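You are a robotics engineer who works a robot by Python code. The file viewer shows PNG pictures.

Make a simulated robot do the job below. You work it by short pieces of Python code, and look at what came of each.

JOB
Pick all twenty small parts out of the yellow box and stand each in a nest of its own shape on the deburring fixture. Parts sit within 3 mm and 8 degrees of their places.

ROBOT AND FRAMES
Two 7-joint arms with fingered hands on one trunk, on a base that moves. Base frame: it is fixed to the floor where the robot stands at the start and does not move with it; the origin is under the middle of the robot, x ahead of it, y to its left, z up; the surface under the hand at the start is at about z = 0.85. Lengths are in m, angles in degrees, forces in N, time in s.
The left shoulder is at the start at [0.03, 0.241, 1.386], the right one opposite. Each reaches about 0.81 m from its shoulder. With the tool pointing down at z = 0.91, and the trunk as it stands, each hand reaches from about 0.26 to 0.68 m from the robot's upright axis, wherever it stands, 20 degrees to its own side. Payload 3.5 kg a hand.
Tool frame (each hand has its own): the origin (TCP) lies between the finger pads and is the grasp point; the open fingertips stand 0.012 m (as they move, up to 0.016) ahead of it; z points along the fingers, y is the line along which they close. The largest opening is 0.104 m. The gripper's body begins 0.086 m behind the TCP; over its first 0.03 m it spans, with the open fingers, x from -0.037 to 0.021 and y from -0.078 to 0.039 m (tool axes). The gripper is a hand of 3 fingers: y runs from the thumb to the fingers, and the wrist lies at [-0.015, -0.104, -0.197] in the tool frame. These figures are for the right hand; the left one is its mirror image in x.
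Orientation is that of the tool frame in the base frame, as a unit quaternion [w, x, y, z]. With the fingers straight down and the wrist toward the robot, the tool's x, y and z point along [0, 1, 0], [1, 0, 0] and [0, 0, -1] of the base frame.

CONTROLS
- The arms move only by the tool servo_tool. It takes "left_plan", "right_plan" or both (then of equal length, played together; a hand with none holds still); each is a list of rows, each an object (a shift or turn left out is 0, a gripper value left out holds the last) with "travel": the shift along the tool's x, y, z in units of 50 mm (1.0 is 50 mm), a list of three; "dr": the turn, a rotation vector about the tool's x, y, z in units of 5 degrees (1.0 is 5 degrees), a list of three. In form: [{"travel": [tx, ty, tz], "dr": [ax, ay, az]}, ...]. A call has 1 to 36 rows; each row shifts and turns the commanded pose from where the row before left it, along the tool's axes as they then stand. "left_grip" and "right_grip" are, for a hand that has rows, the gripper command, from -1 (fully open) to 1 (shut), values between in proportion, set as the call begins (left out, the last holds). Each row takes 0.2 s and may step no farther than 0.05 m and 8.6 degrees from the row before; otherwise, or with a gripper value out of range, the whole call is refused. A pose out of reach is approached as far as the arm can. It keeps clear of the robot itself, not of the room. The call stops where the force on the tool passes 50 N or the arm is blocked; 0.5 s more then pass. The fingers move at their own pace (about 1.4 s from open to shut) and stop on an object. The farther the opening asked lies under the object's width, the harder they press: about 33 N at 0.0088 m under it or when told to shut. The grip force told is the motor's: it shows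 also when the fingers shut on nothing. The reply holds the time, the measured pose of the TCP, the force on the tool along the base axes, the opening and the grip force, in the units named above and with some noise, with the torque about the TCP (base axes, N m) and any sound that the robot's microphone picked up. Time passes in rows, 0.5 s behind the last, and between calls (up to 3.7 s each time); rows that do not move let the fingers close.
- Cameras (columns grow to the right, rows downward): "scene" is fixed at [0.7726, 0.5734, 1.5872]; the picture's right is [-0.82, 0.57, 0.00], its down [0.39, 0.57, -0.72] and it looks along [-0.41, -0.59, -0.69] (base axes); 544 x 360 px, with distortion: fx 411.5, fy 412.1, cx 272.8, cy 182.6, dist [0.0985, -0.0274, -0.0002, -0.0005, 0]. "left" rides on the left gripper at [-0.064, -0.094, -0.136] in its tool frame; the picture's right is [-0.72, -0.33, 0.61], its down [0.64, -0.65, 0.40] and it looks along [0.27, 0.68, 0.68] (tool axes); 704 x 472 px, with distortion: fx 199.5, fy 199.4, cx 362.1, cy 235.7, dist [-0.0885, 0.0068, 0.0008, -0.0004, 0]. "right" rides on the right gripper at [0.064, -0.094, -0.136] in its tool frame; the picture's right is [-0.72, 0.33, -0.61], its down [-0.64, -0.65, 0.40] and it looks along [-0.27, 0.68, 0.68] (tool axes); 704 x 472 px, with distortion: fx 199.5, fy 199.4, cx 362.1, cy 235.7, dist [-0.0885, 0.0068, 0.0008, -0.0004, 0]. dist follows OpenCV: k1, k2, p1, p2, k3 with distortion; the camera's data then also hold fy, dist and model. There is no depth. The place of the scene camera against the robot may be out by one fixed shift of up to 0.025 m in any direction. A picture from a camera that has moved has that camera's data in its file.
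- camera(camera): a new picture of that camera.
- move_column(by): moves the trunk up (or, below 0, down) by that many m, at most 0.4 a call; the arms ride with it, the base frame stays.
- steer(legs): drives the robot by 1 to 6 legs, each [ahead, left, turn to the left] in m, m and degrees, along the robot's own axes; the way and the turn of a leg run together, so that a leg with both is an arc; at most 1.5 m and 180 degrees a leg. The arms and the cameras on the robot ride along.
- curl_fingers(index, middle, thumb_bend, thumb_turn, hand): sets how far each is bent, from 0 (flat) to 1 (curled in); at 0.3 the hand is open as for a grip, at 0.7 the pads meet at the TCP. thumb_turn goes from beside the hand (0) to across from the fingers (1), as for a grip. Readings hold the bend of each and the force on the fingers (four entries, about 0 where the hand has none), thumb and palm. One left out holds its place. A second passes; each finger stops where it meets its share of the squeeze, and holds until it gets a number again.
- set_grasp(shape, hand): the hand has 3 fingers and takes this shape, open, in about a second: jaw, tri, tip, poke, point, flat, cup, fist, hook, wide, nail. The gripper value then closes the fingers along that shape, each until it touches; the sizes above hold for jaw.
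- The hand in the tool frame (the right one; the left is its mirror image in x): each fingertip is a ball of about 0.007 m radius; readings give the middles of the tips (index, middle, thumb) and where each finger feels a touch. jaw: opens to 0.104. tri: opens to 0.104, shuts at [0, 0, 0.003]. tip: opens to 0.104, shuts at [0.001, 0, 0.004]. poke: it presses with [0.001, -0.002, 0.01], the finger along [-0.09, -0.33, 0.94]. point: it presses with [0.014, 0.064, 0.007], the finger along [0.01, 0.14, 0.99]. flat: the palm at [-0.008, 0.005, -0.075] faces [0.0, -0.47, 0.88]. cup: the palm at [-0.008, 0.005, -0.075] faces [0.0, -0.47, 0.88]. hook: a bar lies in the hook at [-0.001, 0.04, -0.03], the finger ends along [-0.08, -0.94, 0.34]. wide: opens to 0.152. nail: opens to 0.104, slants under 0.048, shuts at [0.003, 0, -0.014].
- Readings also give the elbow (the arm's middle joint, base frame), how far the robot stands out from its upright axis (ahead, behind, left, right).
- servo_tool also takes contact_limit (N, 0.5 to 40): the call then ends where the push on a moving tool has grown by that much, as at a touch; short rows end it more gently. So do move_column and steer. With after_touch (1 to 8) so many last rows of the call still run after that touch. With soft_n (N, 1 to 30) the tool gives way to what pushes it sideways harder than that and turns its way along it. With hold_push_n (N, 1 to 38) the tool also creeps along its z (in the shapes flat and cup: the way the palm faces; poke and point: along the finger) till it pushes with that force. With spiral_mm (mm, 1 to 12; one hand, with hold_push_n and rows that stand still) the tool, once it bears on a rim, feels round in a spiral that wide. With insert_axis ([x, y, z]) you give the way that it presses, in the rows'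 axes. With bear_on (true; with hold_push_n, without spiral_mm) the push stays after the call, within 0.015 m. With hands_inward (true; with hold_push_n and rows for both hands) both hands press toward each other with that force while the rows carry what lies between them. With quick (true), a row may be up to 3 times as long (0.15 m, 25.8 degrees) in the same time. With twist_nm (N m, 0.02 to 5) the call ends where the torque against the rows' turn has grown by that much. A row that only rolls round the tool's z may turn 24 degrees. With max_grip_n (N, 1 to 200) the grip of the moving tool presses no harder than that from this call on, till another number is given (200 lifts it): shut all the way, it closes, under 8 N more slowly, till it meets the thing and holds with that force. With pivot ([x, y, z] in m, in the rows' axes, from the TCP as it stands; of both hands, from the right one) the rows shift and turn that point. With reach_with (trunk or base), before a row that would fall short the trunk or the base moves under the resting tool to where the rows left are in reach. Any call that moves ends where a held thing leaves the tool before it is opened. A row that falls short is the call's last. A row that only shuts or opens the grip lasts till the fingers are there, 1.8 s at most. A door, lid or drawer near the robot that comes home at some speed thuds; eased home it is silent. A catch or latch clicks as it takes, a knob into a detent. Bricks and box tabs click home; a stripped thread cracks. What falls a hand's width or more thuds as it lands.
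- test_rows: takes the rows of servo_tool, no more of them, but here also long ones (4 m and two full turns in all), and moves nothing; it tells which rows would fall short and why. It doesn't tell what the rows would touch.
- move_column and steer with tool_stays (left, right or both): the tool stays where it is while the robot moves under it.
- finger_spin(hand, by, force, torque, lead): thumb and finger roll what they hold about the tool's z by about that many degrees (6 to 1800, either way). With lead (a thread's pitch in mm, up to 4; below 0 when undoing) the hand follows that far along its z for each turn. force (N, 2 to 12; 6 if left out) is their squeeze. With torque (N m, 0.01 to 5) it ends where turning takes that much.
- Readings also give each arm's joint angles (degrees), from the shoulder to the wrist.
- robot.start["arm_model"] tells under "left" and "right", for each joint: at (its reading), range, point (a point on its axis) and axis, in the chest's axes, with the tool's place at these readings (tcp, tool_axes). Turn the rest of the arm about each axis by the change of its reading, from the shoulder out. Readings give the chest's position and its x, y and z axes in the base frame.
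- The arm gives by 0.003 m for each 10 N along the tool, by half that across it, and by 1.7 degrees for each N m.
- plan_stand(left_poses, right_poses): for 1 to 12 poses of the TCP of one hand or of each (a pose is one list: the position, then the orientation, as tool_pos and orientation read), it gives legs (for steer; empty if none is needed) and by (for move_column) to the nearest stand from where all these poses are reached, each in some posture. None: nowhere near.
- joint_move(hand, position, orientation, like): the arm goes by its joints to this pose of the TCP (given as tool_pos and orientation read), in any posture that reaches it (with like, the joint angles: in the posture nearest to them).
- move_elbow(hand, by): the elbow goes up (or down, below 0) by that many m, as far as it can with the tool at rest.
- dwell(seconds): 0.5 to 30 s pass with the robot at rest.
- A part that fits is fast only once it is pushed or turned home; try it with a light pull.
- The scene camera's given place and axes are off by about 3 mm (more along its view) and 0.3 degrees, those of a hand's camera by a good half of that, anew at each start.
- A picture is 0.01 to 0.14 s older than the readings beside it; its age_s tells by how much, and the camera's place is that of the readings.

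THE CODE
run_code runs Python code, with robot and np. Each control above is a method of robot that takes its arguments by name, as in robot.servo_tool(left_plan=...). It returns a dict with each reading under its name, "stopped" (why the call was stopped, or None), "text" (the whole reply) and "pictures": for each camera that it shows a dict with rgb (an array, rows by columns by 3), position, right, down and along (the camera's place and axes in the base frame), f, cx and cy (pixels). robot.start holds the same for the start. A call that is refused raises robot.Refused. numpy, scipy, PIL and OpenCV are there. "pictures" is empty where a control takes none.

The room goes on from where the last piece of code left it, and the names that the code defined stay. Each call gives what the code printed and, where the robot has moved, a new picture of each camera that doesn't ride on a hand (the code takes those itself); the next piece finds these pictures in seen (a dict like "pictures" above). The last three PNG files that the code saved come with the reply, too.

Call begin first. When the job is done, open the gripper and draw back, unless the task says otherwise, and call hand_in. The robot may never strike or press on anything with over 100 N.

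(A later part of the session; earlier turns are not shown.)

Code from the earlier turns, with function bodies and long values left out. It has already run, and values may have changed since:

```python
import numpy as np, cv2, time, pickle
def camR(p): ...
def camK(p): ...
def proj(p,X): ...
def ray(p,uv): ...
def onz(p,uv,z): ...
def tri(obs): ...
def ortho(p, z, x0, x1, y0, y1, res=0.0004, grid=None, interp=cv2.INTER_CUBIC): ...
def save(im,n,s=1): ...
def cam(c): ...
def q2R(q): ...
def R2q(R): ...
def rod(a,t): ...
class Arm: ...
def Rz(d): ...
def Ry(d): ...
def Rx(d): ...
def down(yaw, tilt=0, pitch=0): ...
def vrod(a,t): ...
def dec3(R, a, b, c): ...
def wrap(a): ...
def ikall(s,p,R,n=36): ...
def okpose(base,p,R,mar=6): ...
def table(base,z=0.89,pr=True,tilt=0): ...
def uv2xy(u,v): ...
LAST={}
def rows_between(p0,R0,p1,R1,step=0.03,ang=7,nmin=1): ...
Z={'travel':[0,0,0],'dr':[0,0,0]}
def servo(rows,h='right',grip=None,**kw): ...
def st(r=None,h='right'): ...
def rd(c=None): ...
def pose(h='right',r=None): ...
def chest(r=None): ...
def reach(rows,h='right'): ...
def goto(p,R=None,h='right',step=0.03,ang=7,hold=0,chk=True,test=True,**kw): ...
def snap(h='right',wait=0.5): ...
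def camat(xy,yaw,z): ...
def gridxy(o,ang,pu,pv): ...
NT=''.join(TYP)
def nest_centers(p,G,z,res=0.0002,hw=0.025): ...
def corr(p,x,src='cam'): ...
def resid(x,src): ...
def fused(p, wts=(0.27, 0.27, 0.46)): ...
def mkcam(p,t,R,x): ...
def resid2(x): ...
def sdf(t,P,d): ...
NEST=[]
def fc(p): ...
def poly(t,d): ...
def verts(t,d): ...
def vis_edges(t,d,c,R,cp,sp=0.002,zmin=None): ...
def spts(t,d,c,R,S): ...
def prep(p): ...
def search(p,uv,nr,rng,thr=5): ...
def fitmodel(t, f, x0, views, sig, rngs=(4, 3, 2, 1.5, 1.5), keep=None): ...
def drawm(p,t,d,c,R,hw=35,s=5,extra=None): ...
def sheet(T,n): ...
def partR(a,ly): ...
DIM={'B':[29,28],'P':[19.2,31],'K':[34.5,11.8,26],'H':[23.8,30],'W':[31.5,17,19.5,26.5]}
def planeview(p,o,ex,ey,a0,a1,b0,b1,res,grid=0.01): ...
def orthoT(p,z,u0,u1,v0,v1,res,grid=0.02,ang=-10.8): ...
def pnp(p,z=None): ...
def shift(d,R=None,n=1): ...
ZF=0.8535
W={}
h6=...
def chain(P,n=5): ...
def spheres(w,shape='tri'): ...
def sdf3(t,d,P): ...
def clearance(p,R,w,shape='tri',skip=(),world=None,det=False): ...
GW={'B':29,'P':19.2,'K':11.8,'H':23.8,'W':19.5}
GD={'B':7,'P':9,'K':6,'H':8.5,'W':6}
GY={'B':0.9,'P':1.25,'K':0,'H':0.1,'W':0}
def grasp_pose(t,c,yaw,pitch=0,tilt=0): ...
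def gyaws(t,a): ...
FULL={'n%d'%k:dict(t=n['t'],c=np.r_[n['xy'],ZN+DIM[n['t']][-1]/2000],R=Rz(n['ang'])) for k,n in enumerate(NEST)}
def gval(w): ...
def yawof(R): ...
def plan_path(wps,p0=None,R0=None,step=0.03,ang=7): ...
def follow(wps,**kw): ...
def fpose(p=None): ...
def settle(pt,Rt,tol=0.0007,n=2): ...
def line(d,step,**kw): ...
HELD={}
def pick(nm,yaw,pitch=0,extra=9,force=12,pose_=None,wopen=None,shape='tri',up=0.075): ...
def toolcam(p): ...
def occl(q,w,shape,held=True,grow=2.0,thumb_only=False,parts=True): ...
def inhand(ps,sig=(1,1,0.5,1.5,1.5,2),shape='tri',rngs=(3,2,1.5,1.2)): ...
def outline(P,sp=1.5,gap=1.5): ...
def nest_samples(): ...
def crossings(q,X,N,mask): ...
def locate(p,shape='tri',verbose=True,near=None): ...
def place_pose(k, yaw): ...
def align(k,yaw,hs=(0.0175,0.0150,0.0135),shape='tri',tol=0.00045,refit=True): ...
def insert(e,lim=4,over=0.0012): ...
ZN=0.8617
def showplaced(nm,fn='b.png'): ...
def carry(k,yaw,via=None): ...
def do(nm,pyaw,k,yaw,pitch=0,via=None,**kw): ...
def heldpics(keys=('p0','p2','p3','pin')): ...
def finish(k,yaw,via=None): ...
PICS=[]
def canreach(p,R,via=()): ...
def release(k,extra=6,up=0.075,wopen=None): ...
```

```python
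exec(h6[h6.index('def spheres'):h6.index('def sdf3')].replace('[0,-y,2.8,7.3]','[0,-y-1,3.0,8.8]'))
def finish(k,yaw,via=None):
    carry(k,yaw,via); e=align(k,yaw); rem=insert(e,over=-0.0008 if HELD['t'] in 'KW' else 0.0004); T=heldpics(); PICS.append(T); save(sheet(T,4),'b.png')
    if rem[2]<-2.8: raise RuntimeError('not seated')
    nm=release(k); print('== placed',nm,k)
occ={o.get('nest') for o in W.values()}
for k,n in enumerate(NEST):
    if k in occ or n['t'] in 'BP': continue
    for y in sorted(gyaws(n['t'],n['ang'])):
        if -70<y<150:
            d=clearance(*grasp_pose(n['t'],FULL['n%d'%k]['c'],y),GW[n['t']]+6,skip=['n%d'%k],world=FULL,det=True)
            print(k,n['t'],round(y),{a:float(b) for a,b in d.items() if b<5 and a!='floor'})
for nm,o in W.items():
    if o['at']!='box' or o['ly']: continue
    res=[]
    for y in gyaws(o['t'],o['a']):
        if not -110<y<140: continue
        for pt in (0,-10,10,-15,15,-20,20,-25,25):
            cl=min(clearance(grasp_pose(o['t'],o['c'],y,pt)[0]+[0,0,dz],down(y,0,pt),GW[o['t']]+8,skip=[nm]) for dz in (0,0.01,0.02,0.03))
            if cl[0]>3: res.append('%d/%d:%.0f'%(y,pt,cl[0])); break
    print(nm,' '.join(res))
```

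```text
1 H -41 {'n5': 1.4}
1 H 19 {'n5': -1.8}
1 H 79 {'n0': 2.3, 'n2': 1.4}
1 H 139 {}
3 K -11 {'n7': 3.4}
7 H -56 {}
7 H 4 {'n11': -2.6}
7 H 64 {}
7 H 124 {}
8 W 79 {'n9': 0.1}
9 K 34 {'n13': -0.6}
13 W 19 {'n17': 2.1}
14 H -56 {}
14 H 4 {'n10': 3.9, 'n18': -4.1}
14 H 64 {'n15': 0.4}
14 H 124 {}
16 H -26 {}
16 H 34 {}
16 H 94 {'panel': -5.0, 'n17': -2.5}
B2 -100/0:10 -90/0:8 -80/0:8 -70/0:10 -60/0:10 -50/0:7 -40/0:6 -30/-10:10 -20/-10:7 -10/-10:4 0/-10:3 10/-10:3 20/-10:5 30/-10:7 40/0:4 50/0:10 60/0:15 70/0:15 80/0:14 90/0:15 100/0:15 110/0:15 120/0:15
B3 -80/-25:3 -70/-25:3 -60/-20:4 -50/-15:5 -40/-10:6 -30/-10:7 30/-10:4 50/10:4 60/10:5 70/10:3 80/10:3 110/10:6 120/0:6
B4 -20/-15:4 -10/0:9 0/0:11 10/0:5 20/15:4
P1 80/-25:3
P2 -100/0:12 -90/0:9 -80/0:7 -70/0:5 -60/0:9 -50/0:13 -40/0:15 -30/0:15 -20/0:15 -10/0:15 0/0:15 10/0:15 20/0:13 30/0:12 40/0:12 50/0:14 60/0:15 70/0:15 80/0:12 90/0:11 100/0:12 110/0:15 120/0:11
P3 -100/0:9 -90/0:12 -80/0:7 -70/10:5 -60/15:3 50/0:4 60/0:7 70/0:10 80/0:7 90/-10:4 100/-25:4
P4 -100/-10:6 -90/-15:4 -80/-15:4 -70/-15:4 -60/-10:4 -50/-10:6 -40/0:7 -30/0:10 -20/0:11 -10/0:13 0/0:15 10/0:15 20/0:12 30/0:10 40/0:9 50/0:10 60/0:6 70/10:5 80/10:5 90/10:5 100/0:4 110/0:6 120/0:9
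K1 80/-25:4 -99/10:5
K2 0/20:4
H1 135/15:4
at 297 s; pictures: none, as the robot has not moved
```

```python
def best_place_yaw(k,pref,lo=-50,hi=100):
    res=[]
    for y in range(lo,hi+1,5):
        pp,Rp=place_pose(k,y); d=clearance(pp,Rp,GW[HELD['t']]+6,det=True); d.pop('floor',0); c=min(list(d.values())+[7])
        res.append((c-abs(yawof(Rp)-pref)*0.02,c,yawof(Rp)))
    return max(res)[2]
def mid(yaw,xy=(0.55,0.02)):
    y0=yawof(pose()[1]); goto([*xy,0.965],down((y0+yaw)/2))
def auto(nm,pyaw,k,pref=None,yaw=None,**kw):
    assert W[nm]['t']==NT[k] and k not in {o.get('nest') for o in W.values()}
    if pose()[0][1]>0.05: mid(pyaw)
    pick(nm,pyaw,**kw); inhand([HELD['p2']])
    y=yaw if yaw is not None else best_place_yaw(k,20 if pref is None else pref); mid(y); finish(k,y)
auto('P2',-10,11)
auto('B2',60,15,pref=40)
auto('P4',0,2)
save(sheet(PICS[-3]+PICS[-2]+PICS[-1],4),'b.png')
```

```text
pick clearance (np.float64(15.499999999999845), 'floor')
at grasp err [-0.5  0.4 -0.1] w 0.0274
held w 0.0134 [[0.0089, 0.0128, 0.0038], [-0.0095, 0.0129, 0.0034], [0.0004, -0.0137, 0.0018]] [6.7, 3.8, 0.1, 0.0, 10.3, 0.1] [0.21, 0.59, 0.25]
lifted pos [ 0.3944 -0.1798  0.9527] F [-0.2, 0.4, -0.7] w 0.0132 gf 11.8 q [-66. -11.  42. 118.  38. -26.   2.] el [ 0.06 -0.12  1.3 ] stop None [0.24, -0.28, -0.88]
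inhand d [-0.19 -0.07  0.01 -0.33  0.58 -0.08] rms 0.28 n 40 c [-0.4  1.7  9.7]
place clearance (np.float64(4.027421729339007), 'floor') yaw 20
inhand d [0.12 0.07 0.   0.08 0.04 0.04] rms 0.31 n 69 c [-0.1  1.8  9.7]
locate d [0.2 1.  0.2] [ 0.    0.01 -0.02] n 515 rms 0.28
 align e [ -0.43  -0.47 -20.2 ] [ 0.71 -0.11 -0.14]
locate d [0.3 0.6 0.2] [ 0.01  0.01 -0.03] n 491 rms 0.27
 align e [-2.400e-01 -1.000e-02 -1.448e+01] [ 0.04  0.34 -0.17]
insert None [1.0, -0.1, 0.5]
locate d [0.7 0.6 0.4] [ 0.01  0.01 -0.03] n 470 rms 0.29
 left to seat [-0.73 -0.07 -0.62] [2.16, -0.65, -0.69] [7.9, 5.1, 0.1, 0.1, 10.0, 0.1]
open 0.0242 [0.1, 0.0, 0.0, 0.0, 0.0, 0.0] [0.62, -0.16, 0.08]
  [0.0, 0.0, 0.0, 0.1, 0.0, 0.0]
== placed P2 11
pick clearance (np.float64(14.9999999999999), 'floor')
at grasp err [-0.1 -0.8  0.5] w 0.0368
held w 0.0211 [[0.0104, 0.0159, 0.0039], [-0.0092, 0.0179, 0.0043], [-0.0012, -0.0205, 0.0023]] [6.6, 2.4, 0.1, 0.0, 9.5, 0.0] [0.02, -0.11, 0.93]
lifted pos [ 0.5248 -0.2459  0.9538] F [-0.6, 0.0, -0.8] w 0.0206 gf 12.1 q [-50.  30.  54.  71. 101. -68. -97.] el [ 0.26 -0.23  1.27] stop None [0.54, -0.05, -0.63]
inhand d [ 0.   -1.63  0.37  0.09 -0.6   0.06] rms 0.33 n 59 c [ 0.2  0.1 11.8]
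place clearance (np.float64(4.536288841473278), 'floor') yaw 50
inhand d [-0.02 -1.83  0.39  0.08 -0.08  0.  ] rms 0.34 n 111 c [ 0.2 -0.1 11.8]
locate d [0.3 0.6 0.3] [-0.01  0.    0.03] n 560 rms 0.24
 align e [  0.67  -1.84 -19.34] [-0.87 -0.41  0.1 ]
locate d [ 0.3 -0.6 -0.1] [-0.01 -0.    0.02] n 554 rms 0.23
 align e [  0.4   -0.38 -15.3 ] [-0.19 -0.28  0.03]
locate d [ 0.1 -0.2  0.1] [-0.02  0.    0.04] n 540 rms 0.24
 align e [  0.29  -0.15 -12.93] [0.06 0.17 0.1 ]
insert None [0.6, 1.3, 1.0]
locate d [-0.2  0.1 -0.3] [0.   0.01 0.04] n 518 rms 0.25
 left to seat [-0.68  0.37 -0.03] [1.49, 1.6, 1.49] [10.2, 4.0, 0.0, 0.0, 10.5, 0.0]
open 0.0365 [0.0, 0.0, 0.1, 0.0, 0.0, 0.1] [0.39, 0.49, 0.86]
  [0.0, 0.1, 0.0, 0.1, 0.0, 0.0]
== placed B2 15
pick clearance (np.float64(15.499999999999845), 'floor')
at grasp err [-0.8  0.5  0.2] w 0.028
held w 0.0124 [[0.0081, 0.0104, 0.0041], [-0.0095, 0.0118, 0.004], [0.0, -0.0153, 0.0026]] [6.4, 5.5, 0.0, 0.0, 10.5, 0.1] [0.19, -0.26, 0.06]
lifted pos [ 0.4625 -0.2683  0.9553] F [-0.2, -0.1, -1.1] w 0.0124 gf 12.1 q [-67.  11.  48.  98.  78. -24. -29.] el [ 0.14 -0.2   1.31] stop None [0.36, 0.09, -0.84]
inhand d [-0.55 -1.19  0.13  0.38 -0.33  0.03] rms 0.27 n 35 c [-0.6  1.2  9.9]
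place clearance (np.float64(3.9276189215426953), 'floor') yaw 70
inhand d [-0.39 -1.36  0.21  0.07 -0.22  0.03] rms 0.32 n 58 c [-0.4  1.  10. ]
locate d [ 0.5  0.  -0.4] [ 0.    0.01 -0.03] n 390 rms 0.31
 align e [ -1.67   0.85 -19.03] [-0.3  -0.18 -0.27]
locate d [ 0.6 -0.1 -0.5] [ 0.    0.02 -0.02] n 372 rms 0.32
 align e [  0.07  -0.33 -15.06] [-0.36 -0.16 -0.23]
insert None [-0.6, 0.0, 1.3]
locate d [ 0.2  0.1 -0.4] [ 0.    0.02 -0.01] n 362 rms 0.32
 left to seat [-0.41 -0.68 -0.24] [-0.06, 0.07, 0.5] [6.8, 6.2, 0.0, 0.0, 11.4, 0.1]
open 0.0275 [0.0, 0.0, 0.0, 0.0, 0.1, 0.0] [-0.18, 0.17, 0.51]
  [0.0, 0.0, 0.0, 0.1, 0.0, 0.0]
== placed P4 2
at 400 s; pictures: scene, b.png
```

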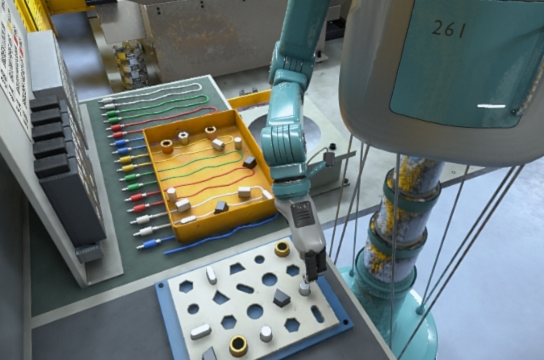

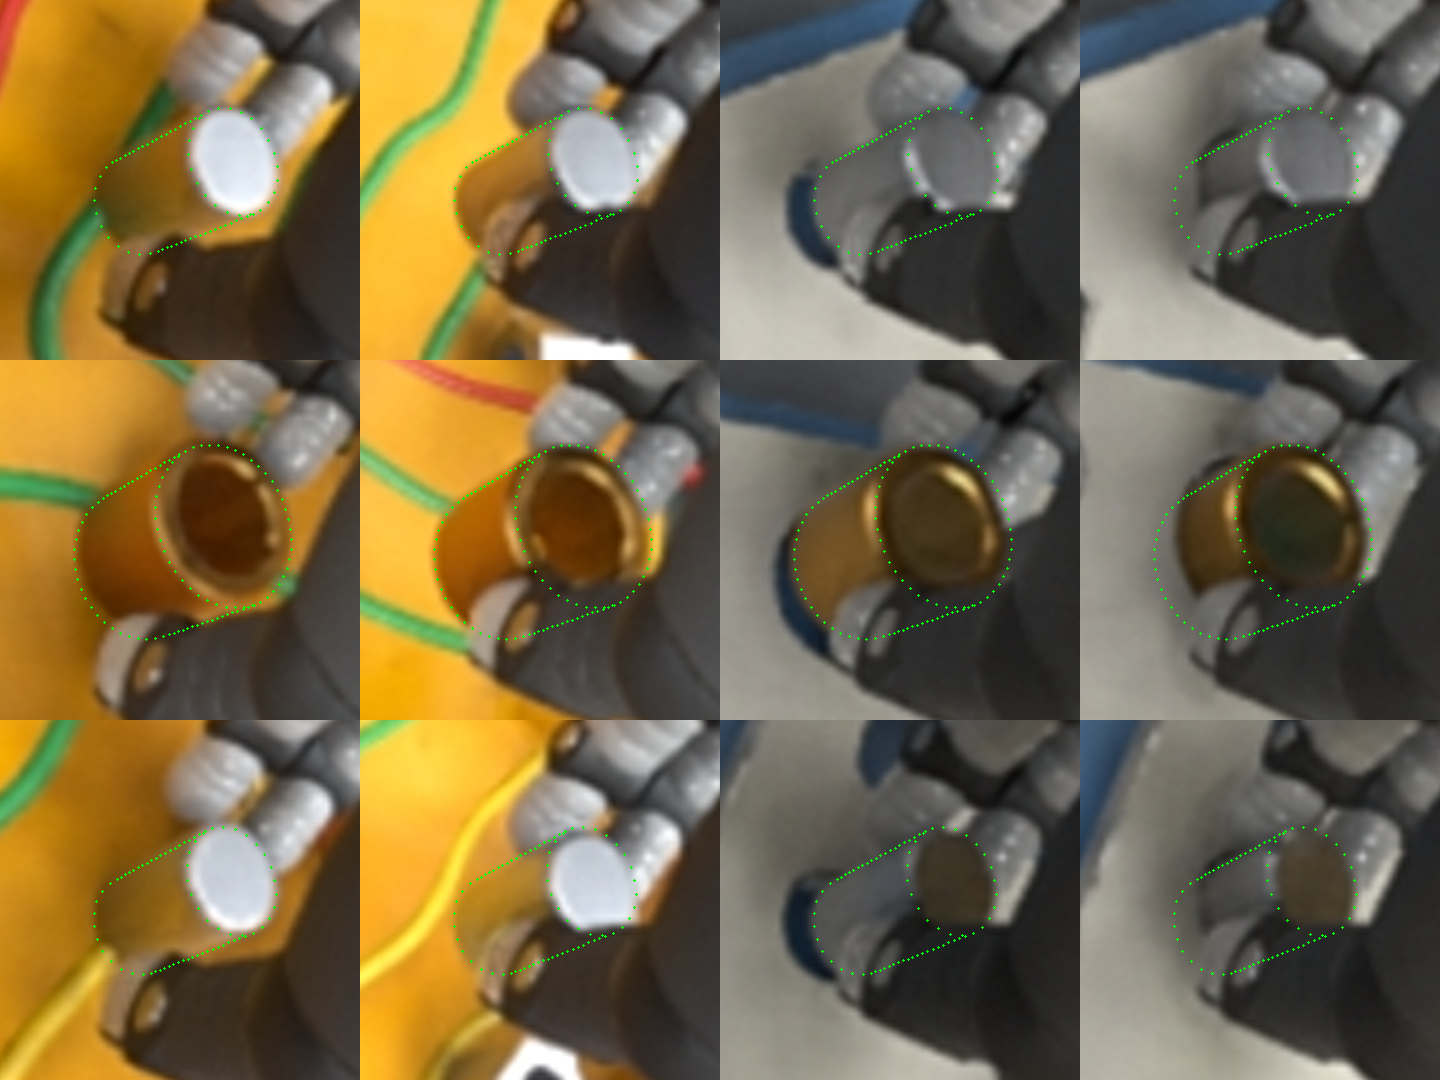

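```python
auto('P3',-90,4,pref=-30)
mid(0)
for nm,y in [('B4',-3),('B3',120),('B3',-40)]:
    print(nm,y,canreach(*grasp_pose(W[nm]['t'],W[nm]['c'],y))[:200], clearance(*grasp_pose(W[nm]['t'],W[nm]['c'],y),38,skip=[nm]))
auto('B4',-3,10,pref=30)
save(sheet(PICS[-2]+PICS[-1],4),'b.png')
```

```text
pick clearance (np.float64(12.132443052124813), 'wall')
at grasp err [ 0.3 -0.5  1.7] w 0.0293
held w 0.0144 [[0.0081, 0.0124, 0.0041], [-0.009, 0.0122, 0.0047], [-0.0002, -0.0148, 0.0016]] [3.8, 3.9, 0.0, 0.0, 7.5, 0.0] [0.3, 0.31, 0.6]
lifted pos [ 0.3506 -0.2122  0.9548] F [0.6, 0.2, -0.7] w 0.0133 gf 12.5 q [-66.   1.  28. 126.  -7. -80. 118.] el [ 0.1  -0.17  1.29] stop None [0.08, -0.39, -0.85]
inhand d [ 0.1  -0.23  0.05  0.02 -0.46  0.01] rms 0.23 n 37 c [-0.1  0.5 11.3]
place clearance (np.float64(5.378917375613799), 'floor') yaw -35
inhand d [ 0.13 -0.38  0.08 -0.22  0.   -0.01] rms 0.29 n 68 c [-0.1  0.3 11.3]
locate d [ 0.5  0.  -0.3] [ 0.01  0.02 -0.02] n 639 rms 0.35
 align e [  1.35   1.11 -19.43] [-0.23  0.3   0.34]
locate d [-0.1 -0.1  0.1] [ 0.01  0.   -0.02] n 628 rms 0.37
 align e [  0.29  -0.51 -15.09] [ 0.1   0.02 -0.13]
locate d [ 0.1  0.2 -0.3] [ 0.01  0.   -0.03] n 625 rms 0.36
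 align e [ -0.76   0.33 -13.21] [ 0.09 -0.02 -0.15]
insert None [0.5, 0.0, 0.1]
locate d [ 0.2  0.  -0.4] [ 0.01  0.02 -0.02] n 600 rms 0.36
 left to seat [-0.11 -0.11 -0.07] [0.12, 0.05, 0.51] [7.3, 6.6, 0.0, 0.0, 10.6, 0.0]
open 0.0258 [0.0, 0.0, 0.0, 0.1, 0.0, 0.1] [-0.13, 0.07, 0.17]
  [0.0, 0.1, 0.0, 0.0, 0.1, 0.0]
== placed P3 4
B4 -3 ok (np.float64(12.712215981595312), 'wall')
B3 120 row 18, 19 (row 18: joint 7 at its end (1 is at the shoulder); short by 0.038 m and 0.0 degrees; the last pose is in reach with the trunk moved by -0.2 m; with reach_with the robot looks for a place f (np.float64(6.086899339018298), 'wall')
B3 -40 ok (np.float64(1.379147480211158), 'wall')
pick clearance (np.float64(12.712215981595312), 'wall')
at grasp err [-1.2  0.1 -0.2] w 0.0391
held w 0.0237 [[0.0082, 0.0184, 0.0031], [-0.0091, 0.0172, 0.0035], [-0.0002, -0.0211, 0.0028]] [3.4, 4.5, 0.0, 0.0, 8.0, 0.0] [-0.16, 0.0, 0.36]
lifted pos [ 0.3849 -0.3012  0.9533] F [0.7, -0.1, -0.4] w 0.0220 gf 11.6 q [-65.  -1.  56.  94.  93. -32. -53.] el [ 0.09 -0.17  1.29] stop None [-0.24, -0.02, -0.89]
inhand d [ 0.45 -1.85  0.36 -0.52  0.93 -0.01] rms 0.28 n 51 c [ 0.5  0.3 10.9]
place clearance (np.float64(3.8176900828259512), 'floor') yaw 30
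inhand d [ 0.42 -1.9   0.36 -0.01  0.54  0.01] rms 0.33 n 98 c [ 0.4  0.3 10.9]
locate d [ 0.6 -0.1  0.1] [-0.01  0.    0.02] n 479 rms 0.23
 align e [  0.32  -1.77 -18.52] [ 0.44 -0.39  0.08]
locate d [ 0.6 -0.3 -0.1] [-0.01  0.    0.01] n 480 rms 0.23
 align e [ -0.34   0.97 -15.28] [ 0.02 -0.12 -0.4 ]
locate d [ 0.6 -0.2  0.3] [-0.02 -0.    0.01] n 478 rms 0.23
 align e [ -0.26  -0.54 -13.6 ] [0.28 0.26 0.07]
insert stopped in row 14 (right hand): the force on the tool changed by as much as was asked; the commanded pose now lies on the row's line, as far along as the tool got [0.4, 0.6, 1.4]
locate d [ 0.4 -0.   0.4] [-0.01  0.    0.01] n 474 rms 0.23
 left to seat [-0.91  0.71 -0.01] [0.52, -0.29, 0.53] [5.9, 4.9, 0.1, 0.1, 11.8, 0.0]
open 0.0362 [0.0, 0.2, 0.1, 0.0, 0.0, 0.0] [0.23, -0.07, 0.32]
  [0.1, 0.0, 0.1, 0.1, 0.0, 0.0]
== placed B4 10
at 470 s; pictures: scene, b.png
```

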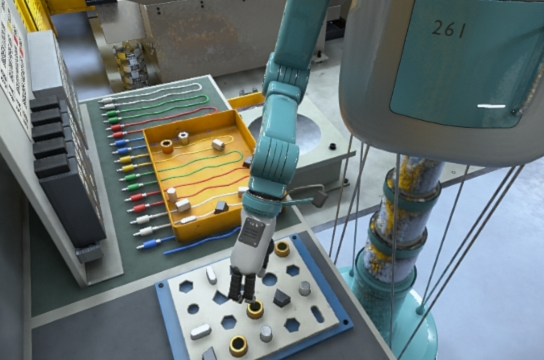

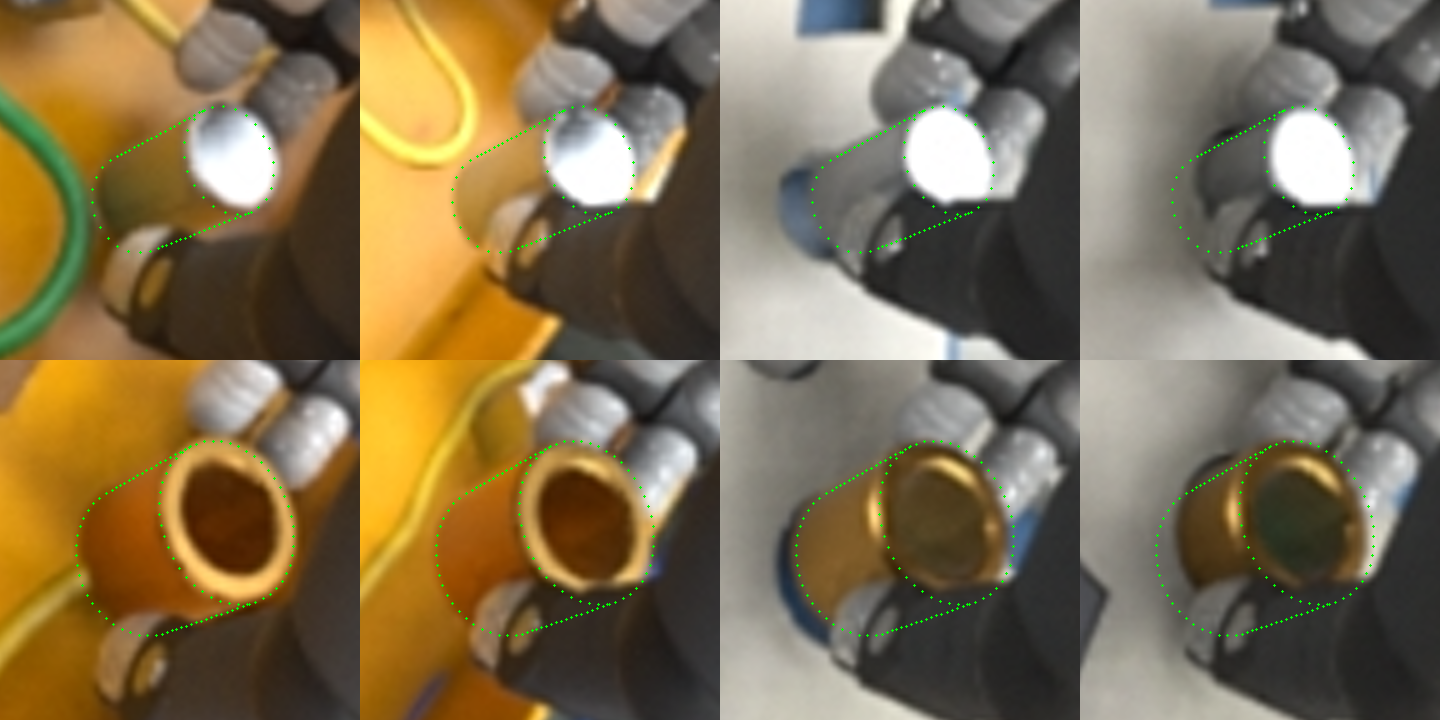

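```python
def grasp_pose(t,c,yaw,pitch=0,tilt=0):
    R=down(yaw,tilt,pitch); dep=GD[t]+(GW[t]/2+5)*abs(np.sin(np.radians(pitch)))*0.8+8.7*abs(np.sin(np.radians(tilt)))
    g=np.array(c)+[0,0,(DIM[t][-1]/2-dep)/1000]
    return g-R@np.array([0,GY[t]/1000,0.0033]),R
def pathclear(pg,Rg,w,nm,shape='tri'): return min(clearance(pg+[0,0,dz],Rg,w,shape,skip=[nm]) for dz in (0,0.008,0.016,0.024,0.032,0.045))
mid(0)
for nm in ['B3','H1','P1','K1','K2']:
    o=W[nm]; res=[]
    for y in gyaws(o['t'],o['a']):
        if not -110<y<140: continue
        for pt in (0,-10,10,-15,15,-20,20,-25,25):
            for tl in (0,-10,10,-20,20):
                cl=pathclear(*grasp_pose(o['t'],o['c'],y,pt,tl),GW[o['t']]+8,nm)
                res.append((min(cl[0],8)-abs(pt)*0.1-abs(tl)*0.1,round(y),pt,tl,round(cl[0],1),cl[1]))
    res.sort(reverse=True); print(nm)
    for r_ in res[:5]: print('  ',r_[1:],canreach(*grasp_pose(o['t'],o['c'],*r_[1:4]))[:80])
```

```text
B3
   (120, 10, 0, np.float64(8.8), 'floor') row 15 (row 15: the arm is stretched; short by 0.008 m and 0.0 degrees; the last
   (110, 10, 0, np.float64(7.9), 'wall') row 14 (row 14: the arm is stretched; short by 0.008 m and 0.0 degrees; the last
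   (120, 0, 0, np.float64(6.4), 'wall') row 14, 15 (row 14: joint 7 at its end (1 is at the shoulder); short by 0.036 m 
   (-30, -10, 0, np.float64(6.4), 'wall') ok
   (40, 0, -10, np.float64(6.3), 'wall') ok
H1
   (135, 10, 10, np.float64(6.3), 'wall') ok
   (135, 0, 20, np.float64(5.5), 'wall') row 17 (row 17: the arm is stretched; short by 0.034 m and 0.0 degrees; the last
   (135, 0, 10, np.float64(3.9), 'wall') row 17 (row 17: joint 7 at its end (1 is at the shoulder); short by 0.024 m and 
   (135, 15, 0, np.float64(4.4), 'wall') ok
   (135, 10, 0, np.float64(2.8), 'wall') ok
P1
   (90, -15, -10, np.float64(5.1), 'floor') ok
   (80, -15, -10, np.float64(5.1), 'H2') ok
   (80, -10, -10, np.float64(4.6), 'H2') ok
   (90, -10, -10, np.float64(3.8), 'H2') ok
   (80, 0, 0, np.float64(1.5), 'wall') ok
K1
   (-99, 10, 0, np.float64(4.5), 'wall') ok
   (-99, 10, -10, np.float64(3.7), 'wall') ok
   (-99, 10, 10, np.float64(3.6), 'H2') ok
   (81, -25, 0, np.float64(3.2), 'floor') ok
   (-99, 15, 0, np.float64(1.6), 'H2') ok
K2
   (1, 25, 0, np.float64(4.5), 'floor') ok
   (1, 20, 0, np.float64(3.9), 'wall') ok
   (1, 20, 10, np.float64(3.6), 'floor') ok
   (1, 15, 10, np.float64(2.6), 'wall') ok
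   (1, 15, 0, np.float64(1.3), 'wall') ok
at 472 s; pictures: scene
```

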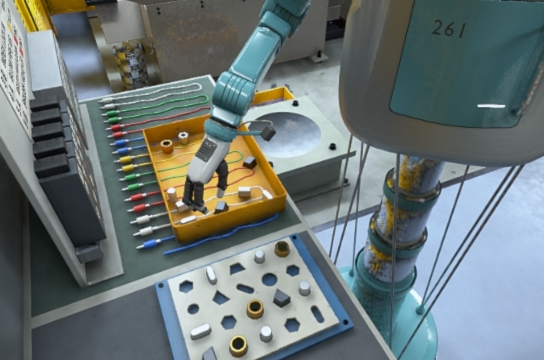

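```python
def setdown(xy,Rpart,w,shape='tri',over=0.0008,zf=None,up=0.07,via=(),lim=3):
    # Rpart: wanted orientation of the part in the base frame
    t=HELD['t']; nm=HELD['nm']; zf=ZF if zf is None else zf
    Rw=Rpart@HELD['R'].T; low=(verts(t,DIM[t])[0]@Rpart.T)[:,2].min(); c=np.r_[xy,zf-low]; pt=c-Rw@HELD['c']
    cl=pathclear(pt,Rw,w,nm,shape); print('setdown clearance',cl,'yaw',round(yawof(Rw))); assert cl[0]>0.5
    for v in via: goto(*v)
    goto(pt+[0,0,up],Rw); goto(pt+[0,0,0.008],Rw,step=0.012); settle(pt+[0,0,0.008],Rw)
    t0,_=fpose(); r=line([0,0,pt[2]-t0[2]-over],0.001,contact_limit=lim); p=snap(); t1,R1=fused(p); HELD['pin']=p
    print('down',r['stopped'] and 'touch',np.round((t1-pt)*1000,1),LAST['r']['right_mean force'])
    assert t1[2]-pt[2]<0.003
    PICS.append(heldpics(('p0','p2','pin')))
    r=servo([Z]*5,grip=gval(w)); print('open',r['right_width'],r['right_finger forces'])
    c1=t1+R1@HELD['c']; c1[2]=c[2]
    W[nm].update(at='box',c=c1,R=Rpart); HELD.clear()
    r=line([0,0,0.03],0.004,contact_limit=5); assert not r['stopped']; line([0,0,up-0.03],0.015)
def headingof(o):
    return np.degrees(np.arctan2(o['R'][1,0],o['R'][0,0])) if not o['ly'] else np.degrees(np.arctan2(-o['R'][1,2],-o['R'][0,2]))
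def look(nms,yaw=-20,offs=((-0.03,0.0),(-0.06,0.03),(-0.02,0.05)),z=0.965,c=None,zf=None,fit=True):
    zf=ZF if zf is None else zf
    c=np.mean([W[n]['c'] for n in nms],0) if c is None else c; vs=[]
    for d in offs:
        goto(camat(c[:2]+(Rz(yaw)@np.r_[d,0])[:2],yaw,z),down(yaw)); p=snap(); q=fc(p); q['mask']=occl(q,p['w']*1000,LAST['r']['right_shape'],held=False,parts=False,grow=3); vs.append(q)
    T=[]
    for nm in nms:
        o=W[nm]; t=o['t']; d=DIM[t]; ly=o['ly']; hz=(d[-1] if not ly else (d[0] if t=='H' else d[2]))/2
        if fit:
            f=lambda x:(d,np.array([x[0],x[1],x[2]+hz])/1000,partR(x[3],ly)); x0=np.r_[o['c'][:2]*1000,zf*1000,headingof(o)]
            x,e,n,sd=fitmodel(t,f,x0,vs,[3,3,0.5,6]); print(nm,np.round(x,1),'moved',np.round(x-x0,1),'rms %.2f'%e,n)
            o['c']=np.r_[x[:2]/1000,zf+hz/1000]; o['R']=f(x)[2]; o['a']=x[3]
        T+=[drawm(q,t,d,o['c'],o['R'],hw=36,s=5) for q in vs]
    save(sheet(T,len(vs)),'a.png'); return vs
def shiftpart(nm,yaw,pitch,tilt,xy,dyaw=0,extra=8):
    o=W[nm]; pick(nm,0,pose_=grasp_pose(o['t'],o['c'],yaw,pitch,tilt),extra=extra); R0=o['R']; inhand([HELD['p2']])
    setdown(xy,Rz(dyaw)@R0,GW[o['t']]+9)
shiftpart('B3',-30,-10,0,(0.49,-0.17)); save(sheet(PICS[-1],3),'b.png')
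vs=look(['B3'])
```

```text
pick clearance (np.float64(6.435550783911408), 'wall')
at grasp err [-0.6 -1.3 -0.3] w 0.0387
held w 0.0261 [[0.0093, 0.0185, 0.003], [-0.0094, 0.0184, 0.0031], [-0.0004, -0.0209, 0.0014]] [5.1, 4.2, 0.1, 0.0, 9.6, 0.0] [-0.14, 0.09, 0.23]
lifted pos [ 0.5134 -0.3132  0.949 ] F [0.7, 0.0, 0.0] w 0.0257 gf 12.2 q [-56.   9.  49.  97.  16. -24.  43.] el [ 0.15 -0.18  1.26] stop None [-0.2, 0.06, -0.59]
inhand d [-0.56 -0.18  0.02 -0.66 -0.02  0.01] rms 0.24 n 60 c [ 0.9 -0.2  7.7]
setdown clearance (np.float64(7.533047324596474), 'floor') yaw -30
down touch [-0.2  0.6 -0.1] [-0.16, 0.08, 0.27]
open 0.0386 [0.1, 0.1, 0.0, 0.0, 0.0, 0.0]
B3 [ 489.5 -169.7  853.7    3. ] moved [-0.2 -0.4  0.2  9.1] rms 0.35 297
at 505 s; pictures: scene, b.png, a.png
```

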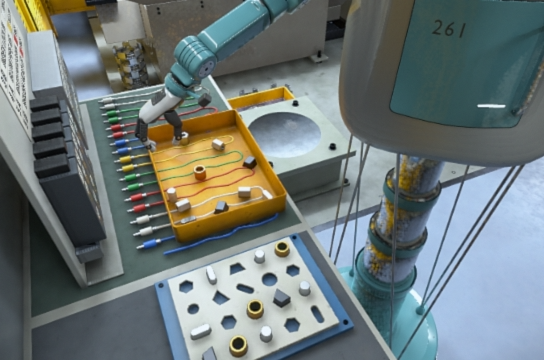

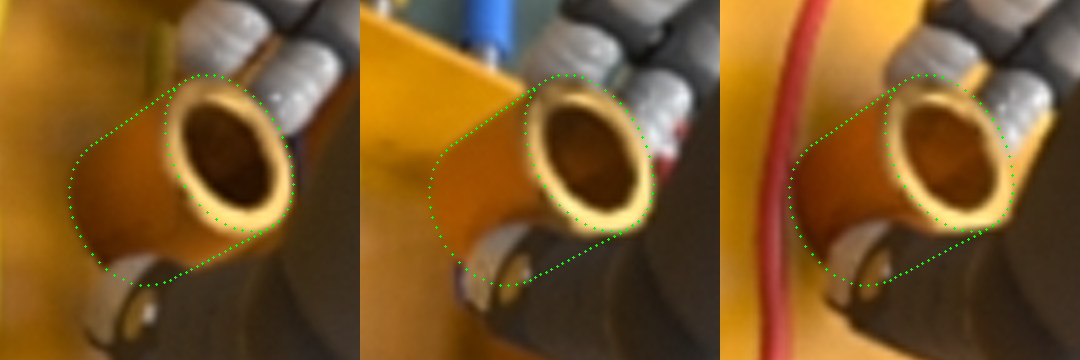

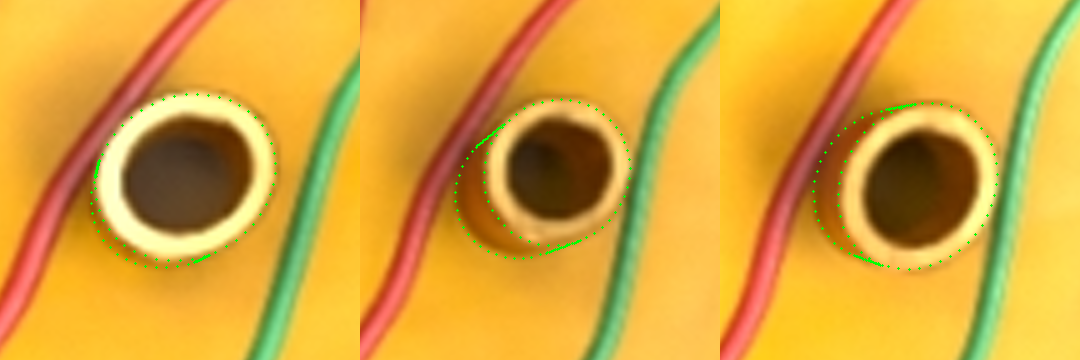

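```python
def options(nm,n=5,ylim=(-110,140)):
    o=W[nm]; res=[]
    for y in gyaws(o['t'],o['a']):
        if not ylim[0]<y<ylim[1]: continue
        for pt in (0,-5,5,-10,10,-15,15,-20,20,-25,25):
            for tl in (0,-10,10,-20,20):
                cl=pathclear(*grasp_pose(o['t'],o['c'],y,pt,tl),GW[o['t']]+8,nm)
                res.append((min(cl[0],8)-abs(pt)*0.1-abs(tl)*0.1,round(float(y),1),pt,tl,round(float(cl[0]),1),cl[1]))
    res.sort(reverse=True); print(nm)
    for r_ in res[:n]: print('  ',r_[1:],canreach(*grasp_pose(o['t'],o['c'],*r_[1:4]))[:80])
options('H1',8,(-110,100))
print(clearance(*grasp_pose('H',W['H1']['c'],15.2),32,skip=['H1'],det=True))
```

```text
H1
   (15.2, 5, -10, 7.9, 'wall') ok
   (15.2, 0, -10, 6.7, 'wall') ok
   (15.2, 0, -20, 7.5, 'wall') ok
   (15.2, 15, 0, 6.4, 'floor') ok
   (15.2, 10, -10, 6.5, 'floor') ok
   (15.2, -5, -20, 6.9, 'wall') ok
   (15.2, 5, -20, 6.8, 'floor') ok
   (15.2, 10, 0, 5.1, 'wall') ok
{'wall': np.float64(2.0), 'floor': np.float64(15.0)}
at 505 s; pictures: scene
```

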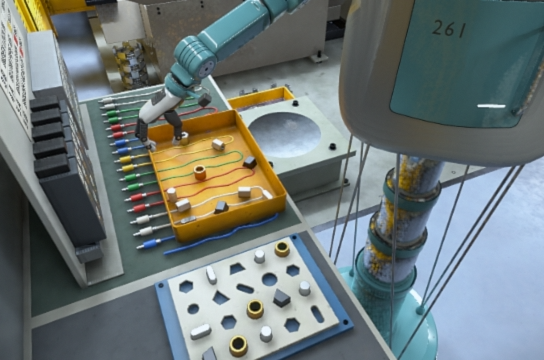

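```python
GD['H']=6.3; ps_=grasp_pose('H',W['H1']['c'],W['H1']['a'],0,-8); GD['H']=7.5
pick('H1',0,pose_=ps_,extra=8); inhand([HELD['p2']])
for y in (-41,19,79): 
    pp,Rp=place_pose(1,y); print(y,clearance(pp,Rp,30,det=True))
mid(19); finish(1,19)
mid(-10); auto('B3',-10,5,pref=35)
save(sheet(PICS[-2]+PICS[-1],4),'b.png')
```

```text
pick clearance (np.float64(6.069002073504769), 'wall')
at grasp err [ 0.2  1.  -0.8] w 0.0324
held w 0.0185 [[0.0088, 0.0159, 0.0037], [-0.0092, 0.0163, 0.005], [0.0, -0.0182, 0.0025]] [6.2, 5.1, 0.1, 0.0, 12.0, 0.0] [0.04, -0.02, 0.18]
lifted pos [ 0.4621 -0.3173  0.9537] F [-0.2, 0.7, -1.3] w 0.0185 gf 12.1 q [-63.  13.  54.  87.  96. -33. -67.] el [ 0.15 -0.21  1.29] stop None [0.59, 0.1, -0.82]
inhand d [-0.86 -0.41  0.02  0.15 -0.74  1.16] rms 0.26 n 78 c [-0.6 -0.8 10. ]
-41 {'floor': np.float64(3.2), 'B1': np.float64(16.3), 'P3': np.float64(17.6)}
19 {'floor': np.float64(3.2), 'P4': np.float64(14.5), 'W1': np.float64(16.9)}
79 {'floor': np.float64(3.2), 'B1': np.float64(3.1), 'P4': np.float64(-0.8)}
place clearance (np.float64(3.2018389020514997), 'floor') yaw 20
inhand d [-0.13 -0.55  0.07 -0.4  -0.17  0.49] rms 0.28 n 143 c [ 0.1 -0.9 10.1]
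locate d [0.9 0.  0.4] [ 0.01 -0.   -0.02] n 150 rms 0.22
 align e [ -0.05   0.48 -19.33] [-0.99  0.07 -0.66]
locate d [0.8 0.1 0.3] [ 0.01 -0.   -0.01] n 147 rms 0.17
 align e [  0.8   -0.83 -15.64] [ 0.14 -0.03 -0.1 ]
locate d [0.6 0.1 0.4] [ 0.01 -0.   -0.01] n 147 rms 0.22
 align e [ -0.86   0.49 -13.34] [ 0.1  -0.   -0.04]
insert stopped in row 14 (right hand): the force on the tool changed by as much as was asked; the commanded pose now lies on the row's line, as far along as the tool got [-0.4, -0.4, 0.4]
locate d [0.4 0.3 0.6] [ 0.01 -0.   -0.  ] n 147 rms 0.26
 left to seat [ 0.14  0.76 -1.11] [0.02, 0.73, 0.42] [9.4, 4.7, 0.0, 0.1, 12.4, 0.0]
open 0.0292 [0.4, 0.1, 0.0, 0.0, 0.1, 0.0] [-0.03, 0.14, 0.47]
  [0.0, 0.0, 0.0, 0.0, 0.0, 0.1]
== placed H1 1
pick clearance (np.float64(14.9999999999999), 'floor')
at grasp err [-0.3 -0.   0.3] w 0.0361
held w 0.024 [[0.0084, 0.0195, 0.0048], [-0.0078, 0.0186, 0.0041], [0.0007, -0.0187, 0.0033]] [4.7, 5.7, 0.0, 0.1, 10.3, 0.1] [-0.21, 0.03, 0.65]
lifted pos [ 0.4894 -0.1692  0.954 ] F [0.1, 1.1, -1.6] w 0.0240 gf 12.6 q [-66.  15.  34. 116.  12. -31.  48.] el [ 0.15 -0.21  1.3 ] stop None [-0.04, -0.09, -0.67]
inhand d [ 0.08  0.58 -0.03 -0.61  0.42 -0.14] rms 0.28 n 56 c [ 0.2  1.8 11. ]
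place clearance (np.float64(3.93207343408075), 'floor') yaw 35
inhand d [ 0.42  0.23  0.03  0.22  0.26 -0.08] rms 0.30 n 110 c [ 0.5  1.4 11. ]
locate d [ 0.2 -0.1 -0. ] [-0.01  0.   -0.  ] n 212 rms 0.19
 align e [ -0.03  -0.93 -19.17] [ 0.71 -0.26 -0.34]
locate d [ 0.2  0.  -0. ] [-0.01  0.    0.  ] n 208 rms 0.20
 align e [ -0.38   0.46 -14.89] [-0.24 -0.29 -0.05]
locate d [ 1.1 -0.1  0. ] [-0.   -0.   -0.02] n 207 rms 0.21
 align e [  0.39  -0.12 -13.64] [ 0.04  0.12 -0.08]
insert None [-0.1, 0.1, -0.5]
locate d [ 0.8 -0.1 -0. ] [-0.01 -0.   -0.01] n 207 rms 0.20
 left to seat [-0.69 -0.12 -0.52] [0.19, -0.03, -0.38] [5.4, 5.4, 0.0, 0.1, 10.4, 0.1]
open 0.0331 [0.1, 0.1, 0.0, 0.1, 0.0, 0.0] [0.11, -0.1, -0.25]
  [0.0, 0.0, 0.0, 0.1, 0.0, 0.1]
== placed B3 5
at 569 s; pictures: scene, b.png
```

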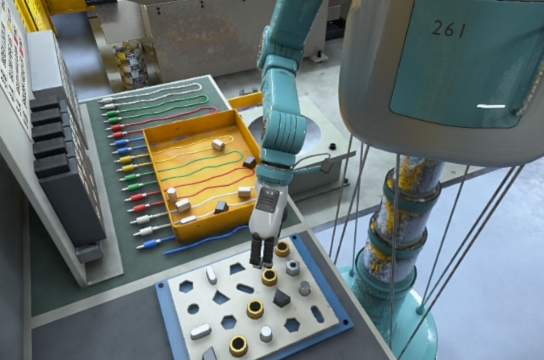

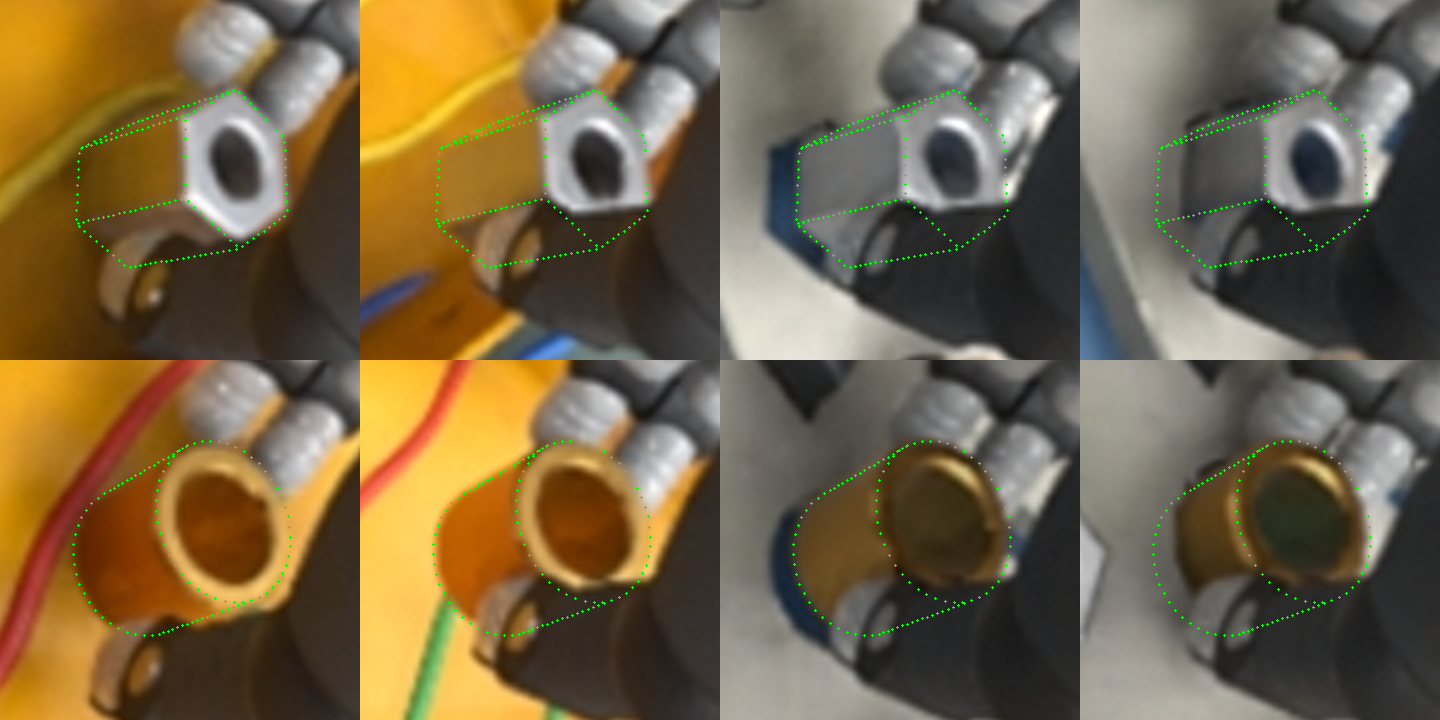

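```python
LW={'H':27.4,'W':23.0}; LH={'H':0.0136,'W':0.0138}
def lying_grasp(o,side,tilt,along=0):
    a=headingof(o); R=down(a+90*side,tilt); g=np.r_[o['c'][:2],ZF+LH[o['t']]]+along*o['R'][:,2]
    return g-R@np.array([0,0,0.0033]),R
def upright(Rp):
    # nearest exactly upright orientation (prisms are the same both ways up)
    z=np.array([0,0,np.sign(Rp[2,2])]); ax=np.cross(Rp[:,2],z); n=np.linalg.norm(ax)
    return (rod(ax/n,np.arcsin(min(1,n))) if n>1e-9 else np.eye(3))@Rp
def flip_options(nm,dests=((0.49,-0.17),(0.48,-0.22),(0.48,-0.13))):
    o=W[nm]; w=LW[o['t']]+10; out=[]
    for side in (1,-1):
        for th in (-45,-40,-35,-30,45,50,55,60):
            pg,Rg=lying_grasp(o,side,th); cl=min(clearance(pg+[0,0,dz],Rg,w,'tip',skip=[nm]) for dz in np.arange(0,0.07,0.008))
            d=clearance(pg,Rg,w,'tip',skip=[nm],det=True); 
            print(nm,'yaw %.0f tilt %d'%(wrap(headingof(o)+90*side),th),'%.1f %s'%cl,canreach(pg,Rg)[:70] if cl[0]>1 else '')
mid(0,(0.52,-0.08))
r=robot.set_grasp(shape='tip',hand='right'); LAST['r']=r
flip_options('H4')
for th in (-45,-35,45,55):
    s=''
    for y in range(-90,121,30):
        R=down(y,th); pg=np.array([0.48,-0.18,ZF+0.015]); cl=min(clearance(pg+[0,0,dz],R,38,'tip',skip=['H4']) for dz in np.arange(0,0.07,0.008))
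        s+=' %d:%.0f%s%s'%(y,cl[0],cl[1][:2],'+' if canreach(pg,R)=='ok' else '-')
    print(th,s)
```

```text
H4 yaw 19 tilt -45 7.0 floor row 6 (row 6: the arm would meet the robot's body; short by 0.007 m an
H4 yaw 19 tilt -40 7.0 floor row 7 (row 7: the arm would meet the robot's body; short by 0.037 m an
H4 yaw 19 tilt -35 7.0 floor ok
H4 yaw 19 tilt -30 7.1 floor ok
H4 yaw 19 tilt 45 4.5 wall row 7, 8 (row 7: the arm is stretched; short by 0.026 m and 0.0 degree
H4 yaw 19 tilt 50 -4.0 wall 
H4 yaw 19 tilt 55 -12.7 wall 
H4 yaw 19 tilt 60 -14.3 wall 
H4 yaw -161 tilt -45 -4.0 wall 
H4 yaw -161 tilt -40 7.0 floor ok
H4 yaw -161 tilt -35 7.0 floor ok
H4 yaw -161 tilt -30 7.1 floor ok
H4 yaw -161 tilt 45 7.0 floor row 6, 23, 24 (row 6: the arm would meet the robot's body; short by 0.
H4 yaw -161 tilt 50 2.3 wall row 6, 22, 23, 24 (row 6: the arm would meet the robot's body; short b
H4 yaw -161 tilt 55 -0.1 wall 
H4 yaw -161 tilt 60 -1.6 wall 
-45  -90:-9wa+ -60:6fl+ -30:6fl+ 0:6fl+ 30:-6wa- 60:-7wa+ 90:6fl- 120:-9wa-
-35  -90:6fl+ -60:6fl+ -30:6fl+ 0:6fl+ 30:6fl+ 60:6fl+ 90:6fl+ 120:6fl-
45  -90:6fl- -60:6fl+ -30:6fl+ 0:6fl+ 30:6fl- 60:6fl- 90:-2pa- 120:-17pa-
55  -90:-6wa- -60:-6wa+ -30:4wa+ 0:-1wa- 30:-2wa- 60:-6wa- 90:-22pa- 120:-32pa-
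at 572 s; pictures: scene
```

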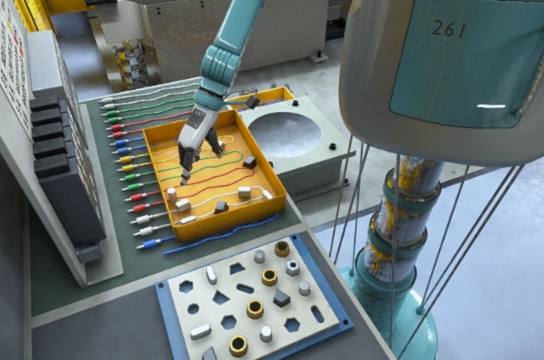

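```python
def pick_lying(nm,side,th,force=12,up=0.07):
    o=W[nm]; GWs=GW[o['t']]
    pick(nm,0,pose_=lying_grasp(o,side,th),wopen=LW[o['t']]+11,shape='tip',force=force,up=up)
    inhand([HELD['p2']],sig=(1,1,1,3,3,3),shape='tip')
    save(sheet(heldpics(('p0','p1','p2')),3),'a.png',1.5)
def stand_options(ths=None):
    out=[]; Rh=HELD['R']; R0=pose()[1]
    for sg in (1,-1):
        Rp=upright(R0@Ry(90*sg)@Rh); Rw=Rp@Rh.T
        if Rw[2,2]>-0.5: continue
        for y in range(-70,11,10):
            Rr=Rz(y-yawof(Rw))
            for xy in [(u,v) for u in (0.45,0.48,0.51) for v in (-0.11,-0.14,-0.17,-0.2,-0.23)]:
                c=np.r_[xy,ZF+DIM[HELD['t']][-1]/2000]; pt=c-Rr@Rw@HELD['c']
                d=clearance(pt,Rr@Rw,40,'tip',det=True); d.pop('floor',0)
                near=min([np.linalg.norm(o['c'][:2]-xy) for o in W.values() if o['at']=='box']+[0.08])
                out.append((min(list(d.values())+[15])+near*100-abs(y+25)*0.03,y,xy,Rr@Rp,pt,Rr@Rw,d))
    out.sort(key=lambda a:-a[0]); return out
pick_lying('H4',1,-35)
so=stand_options()
for s_ in so[:6]: print(round(s_[0],1),s_[1],s_[2],s_[6],np.round(np.degrees(np.arccos(-s_[5][2,2]))),canreach(s_[4],s_[5])[:90])
```

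```text
pick clearance (np.float64(7.045745613286634), 'floor')
at grasp err [ 1.  -0.1 -1. ] w 0.0374
held w 0.0252 [[0.0005, 0.0188, 0.004], [-0.0083, -0.0029, -0.0588], [-0.0007, -0.0187, 0.0026]] [9.9, 0.1, 0.0, 0.1, 10.5, 0.0] [-0.01, 0.13, -0.14]
lifted pos [ 0.3967 -0.2416  0.9386] F [-0.2, 0.7, -0.3] w 0.0252 gf 12.1 q [-66. -10.  37. 109. -20.  -7.  15.] el [ 0.06 -0.13  1.3 ] stop None [0.28, -0.38, -0.78]
inhand d [-0.22  1.21 -1.44 -1.44 -0.3  -0.06] rms 0.28 n 81 c [0.3 0.3 2.1]
22.6 -10 (0.48, -0.14) {'wall': np.float64(15.5)} 55.0 ok
22.3 -10 (0.48, -0.11) {'wall': np.float64(19.7)} 55.0 ok
22.1 -20 (0.51, -0.14) {} 55.0 ok
22.0 -30 (0.51, -0.17) {'wall': np.float64(14.2)} 55.0 ok
22.0 0 (0.48, -0.11) {} 55.0 ok
21.8 -20 (0.51, -0.17) {'wall': np.float64(14.0)} 55.0 ok
at 585 s; pictures: scene, a.png
```

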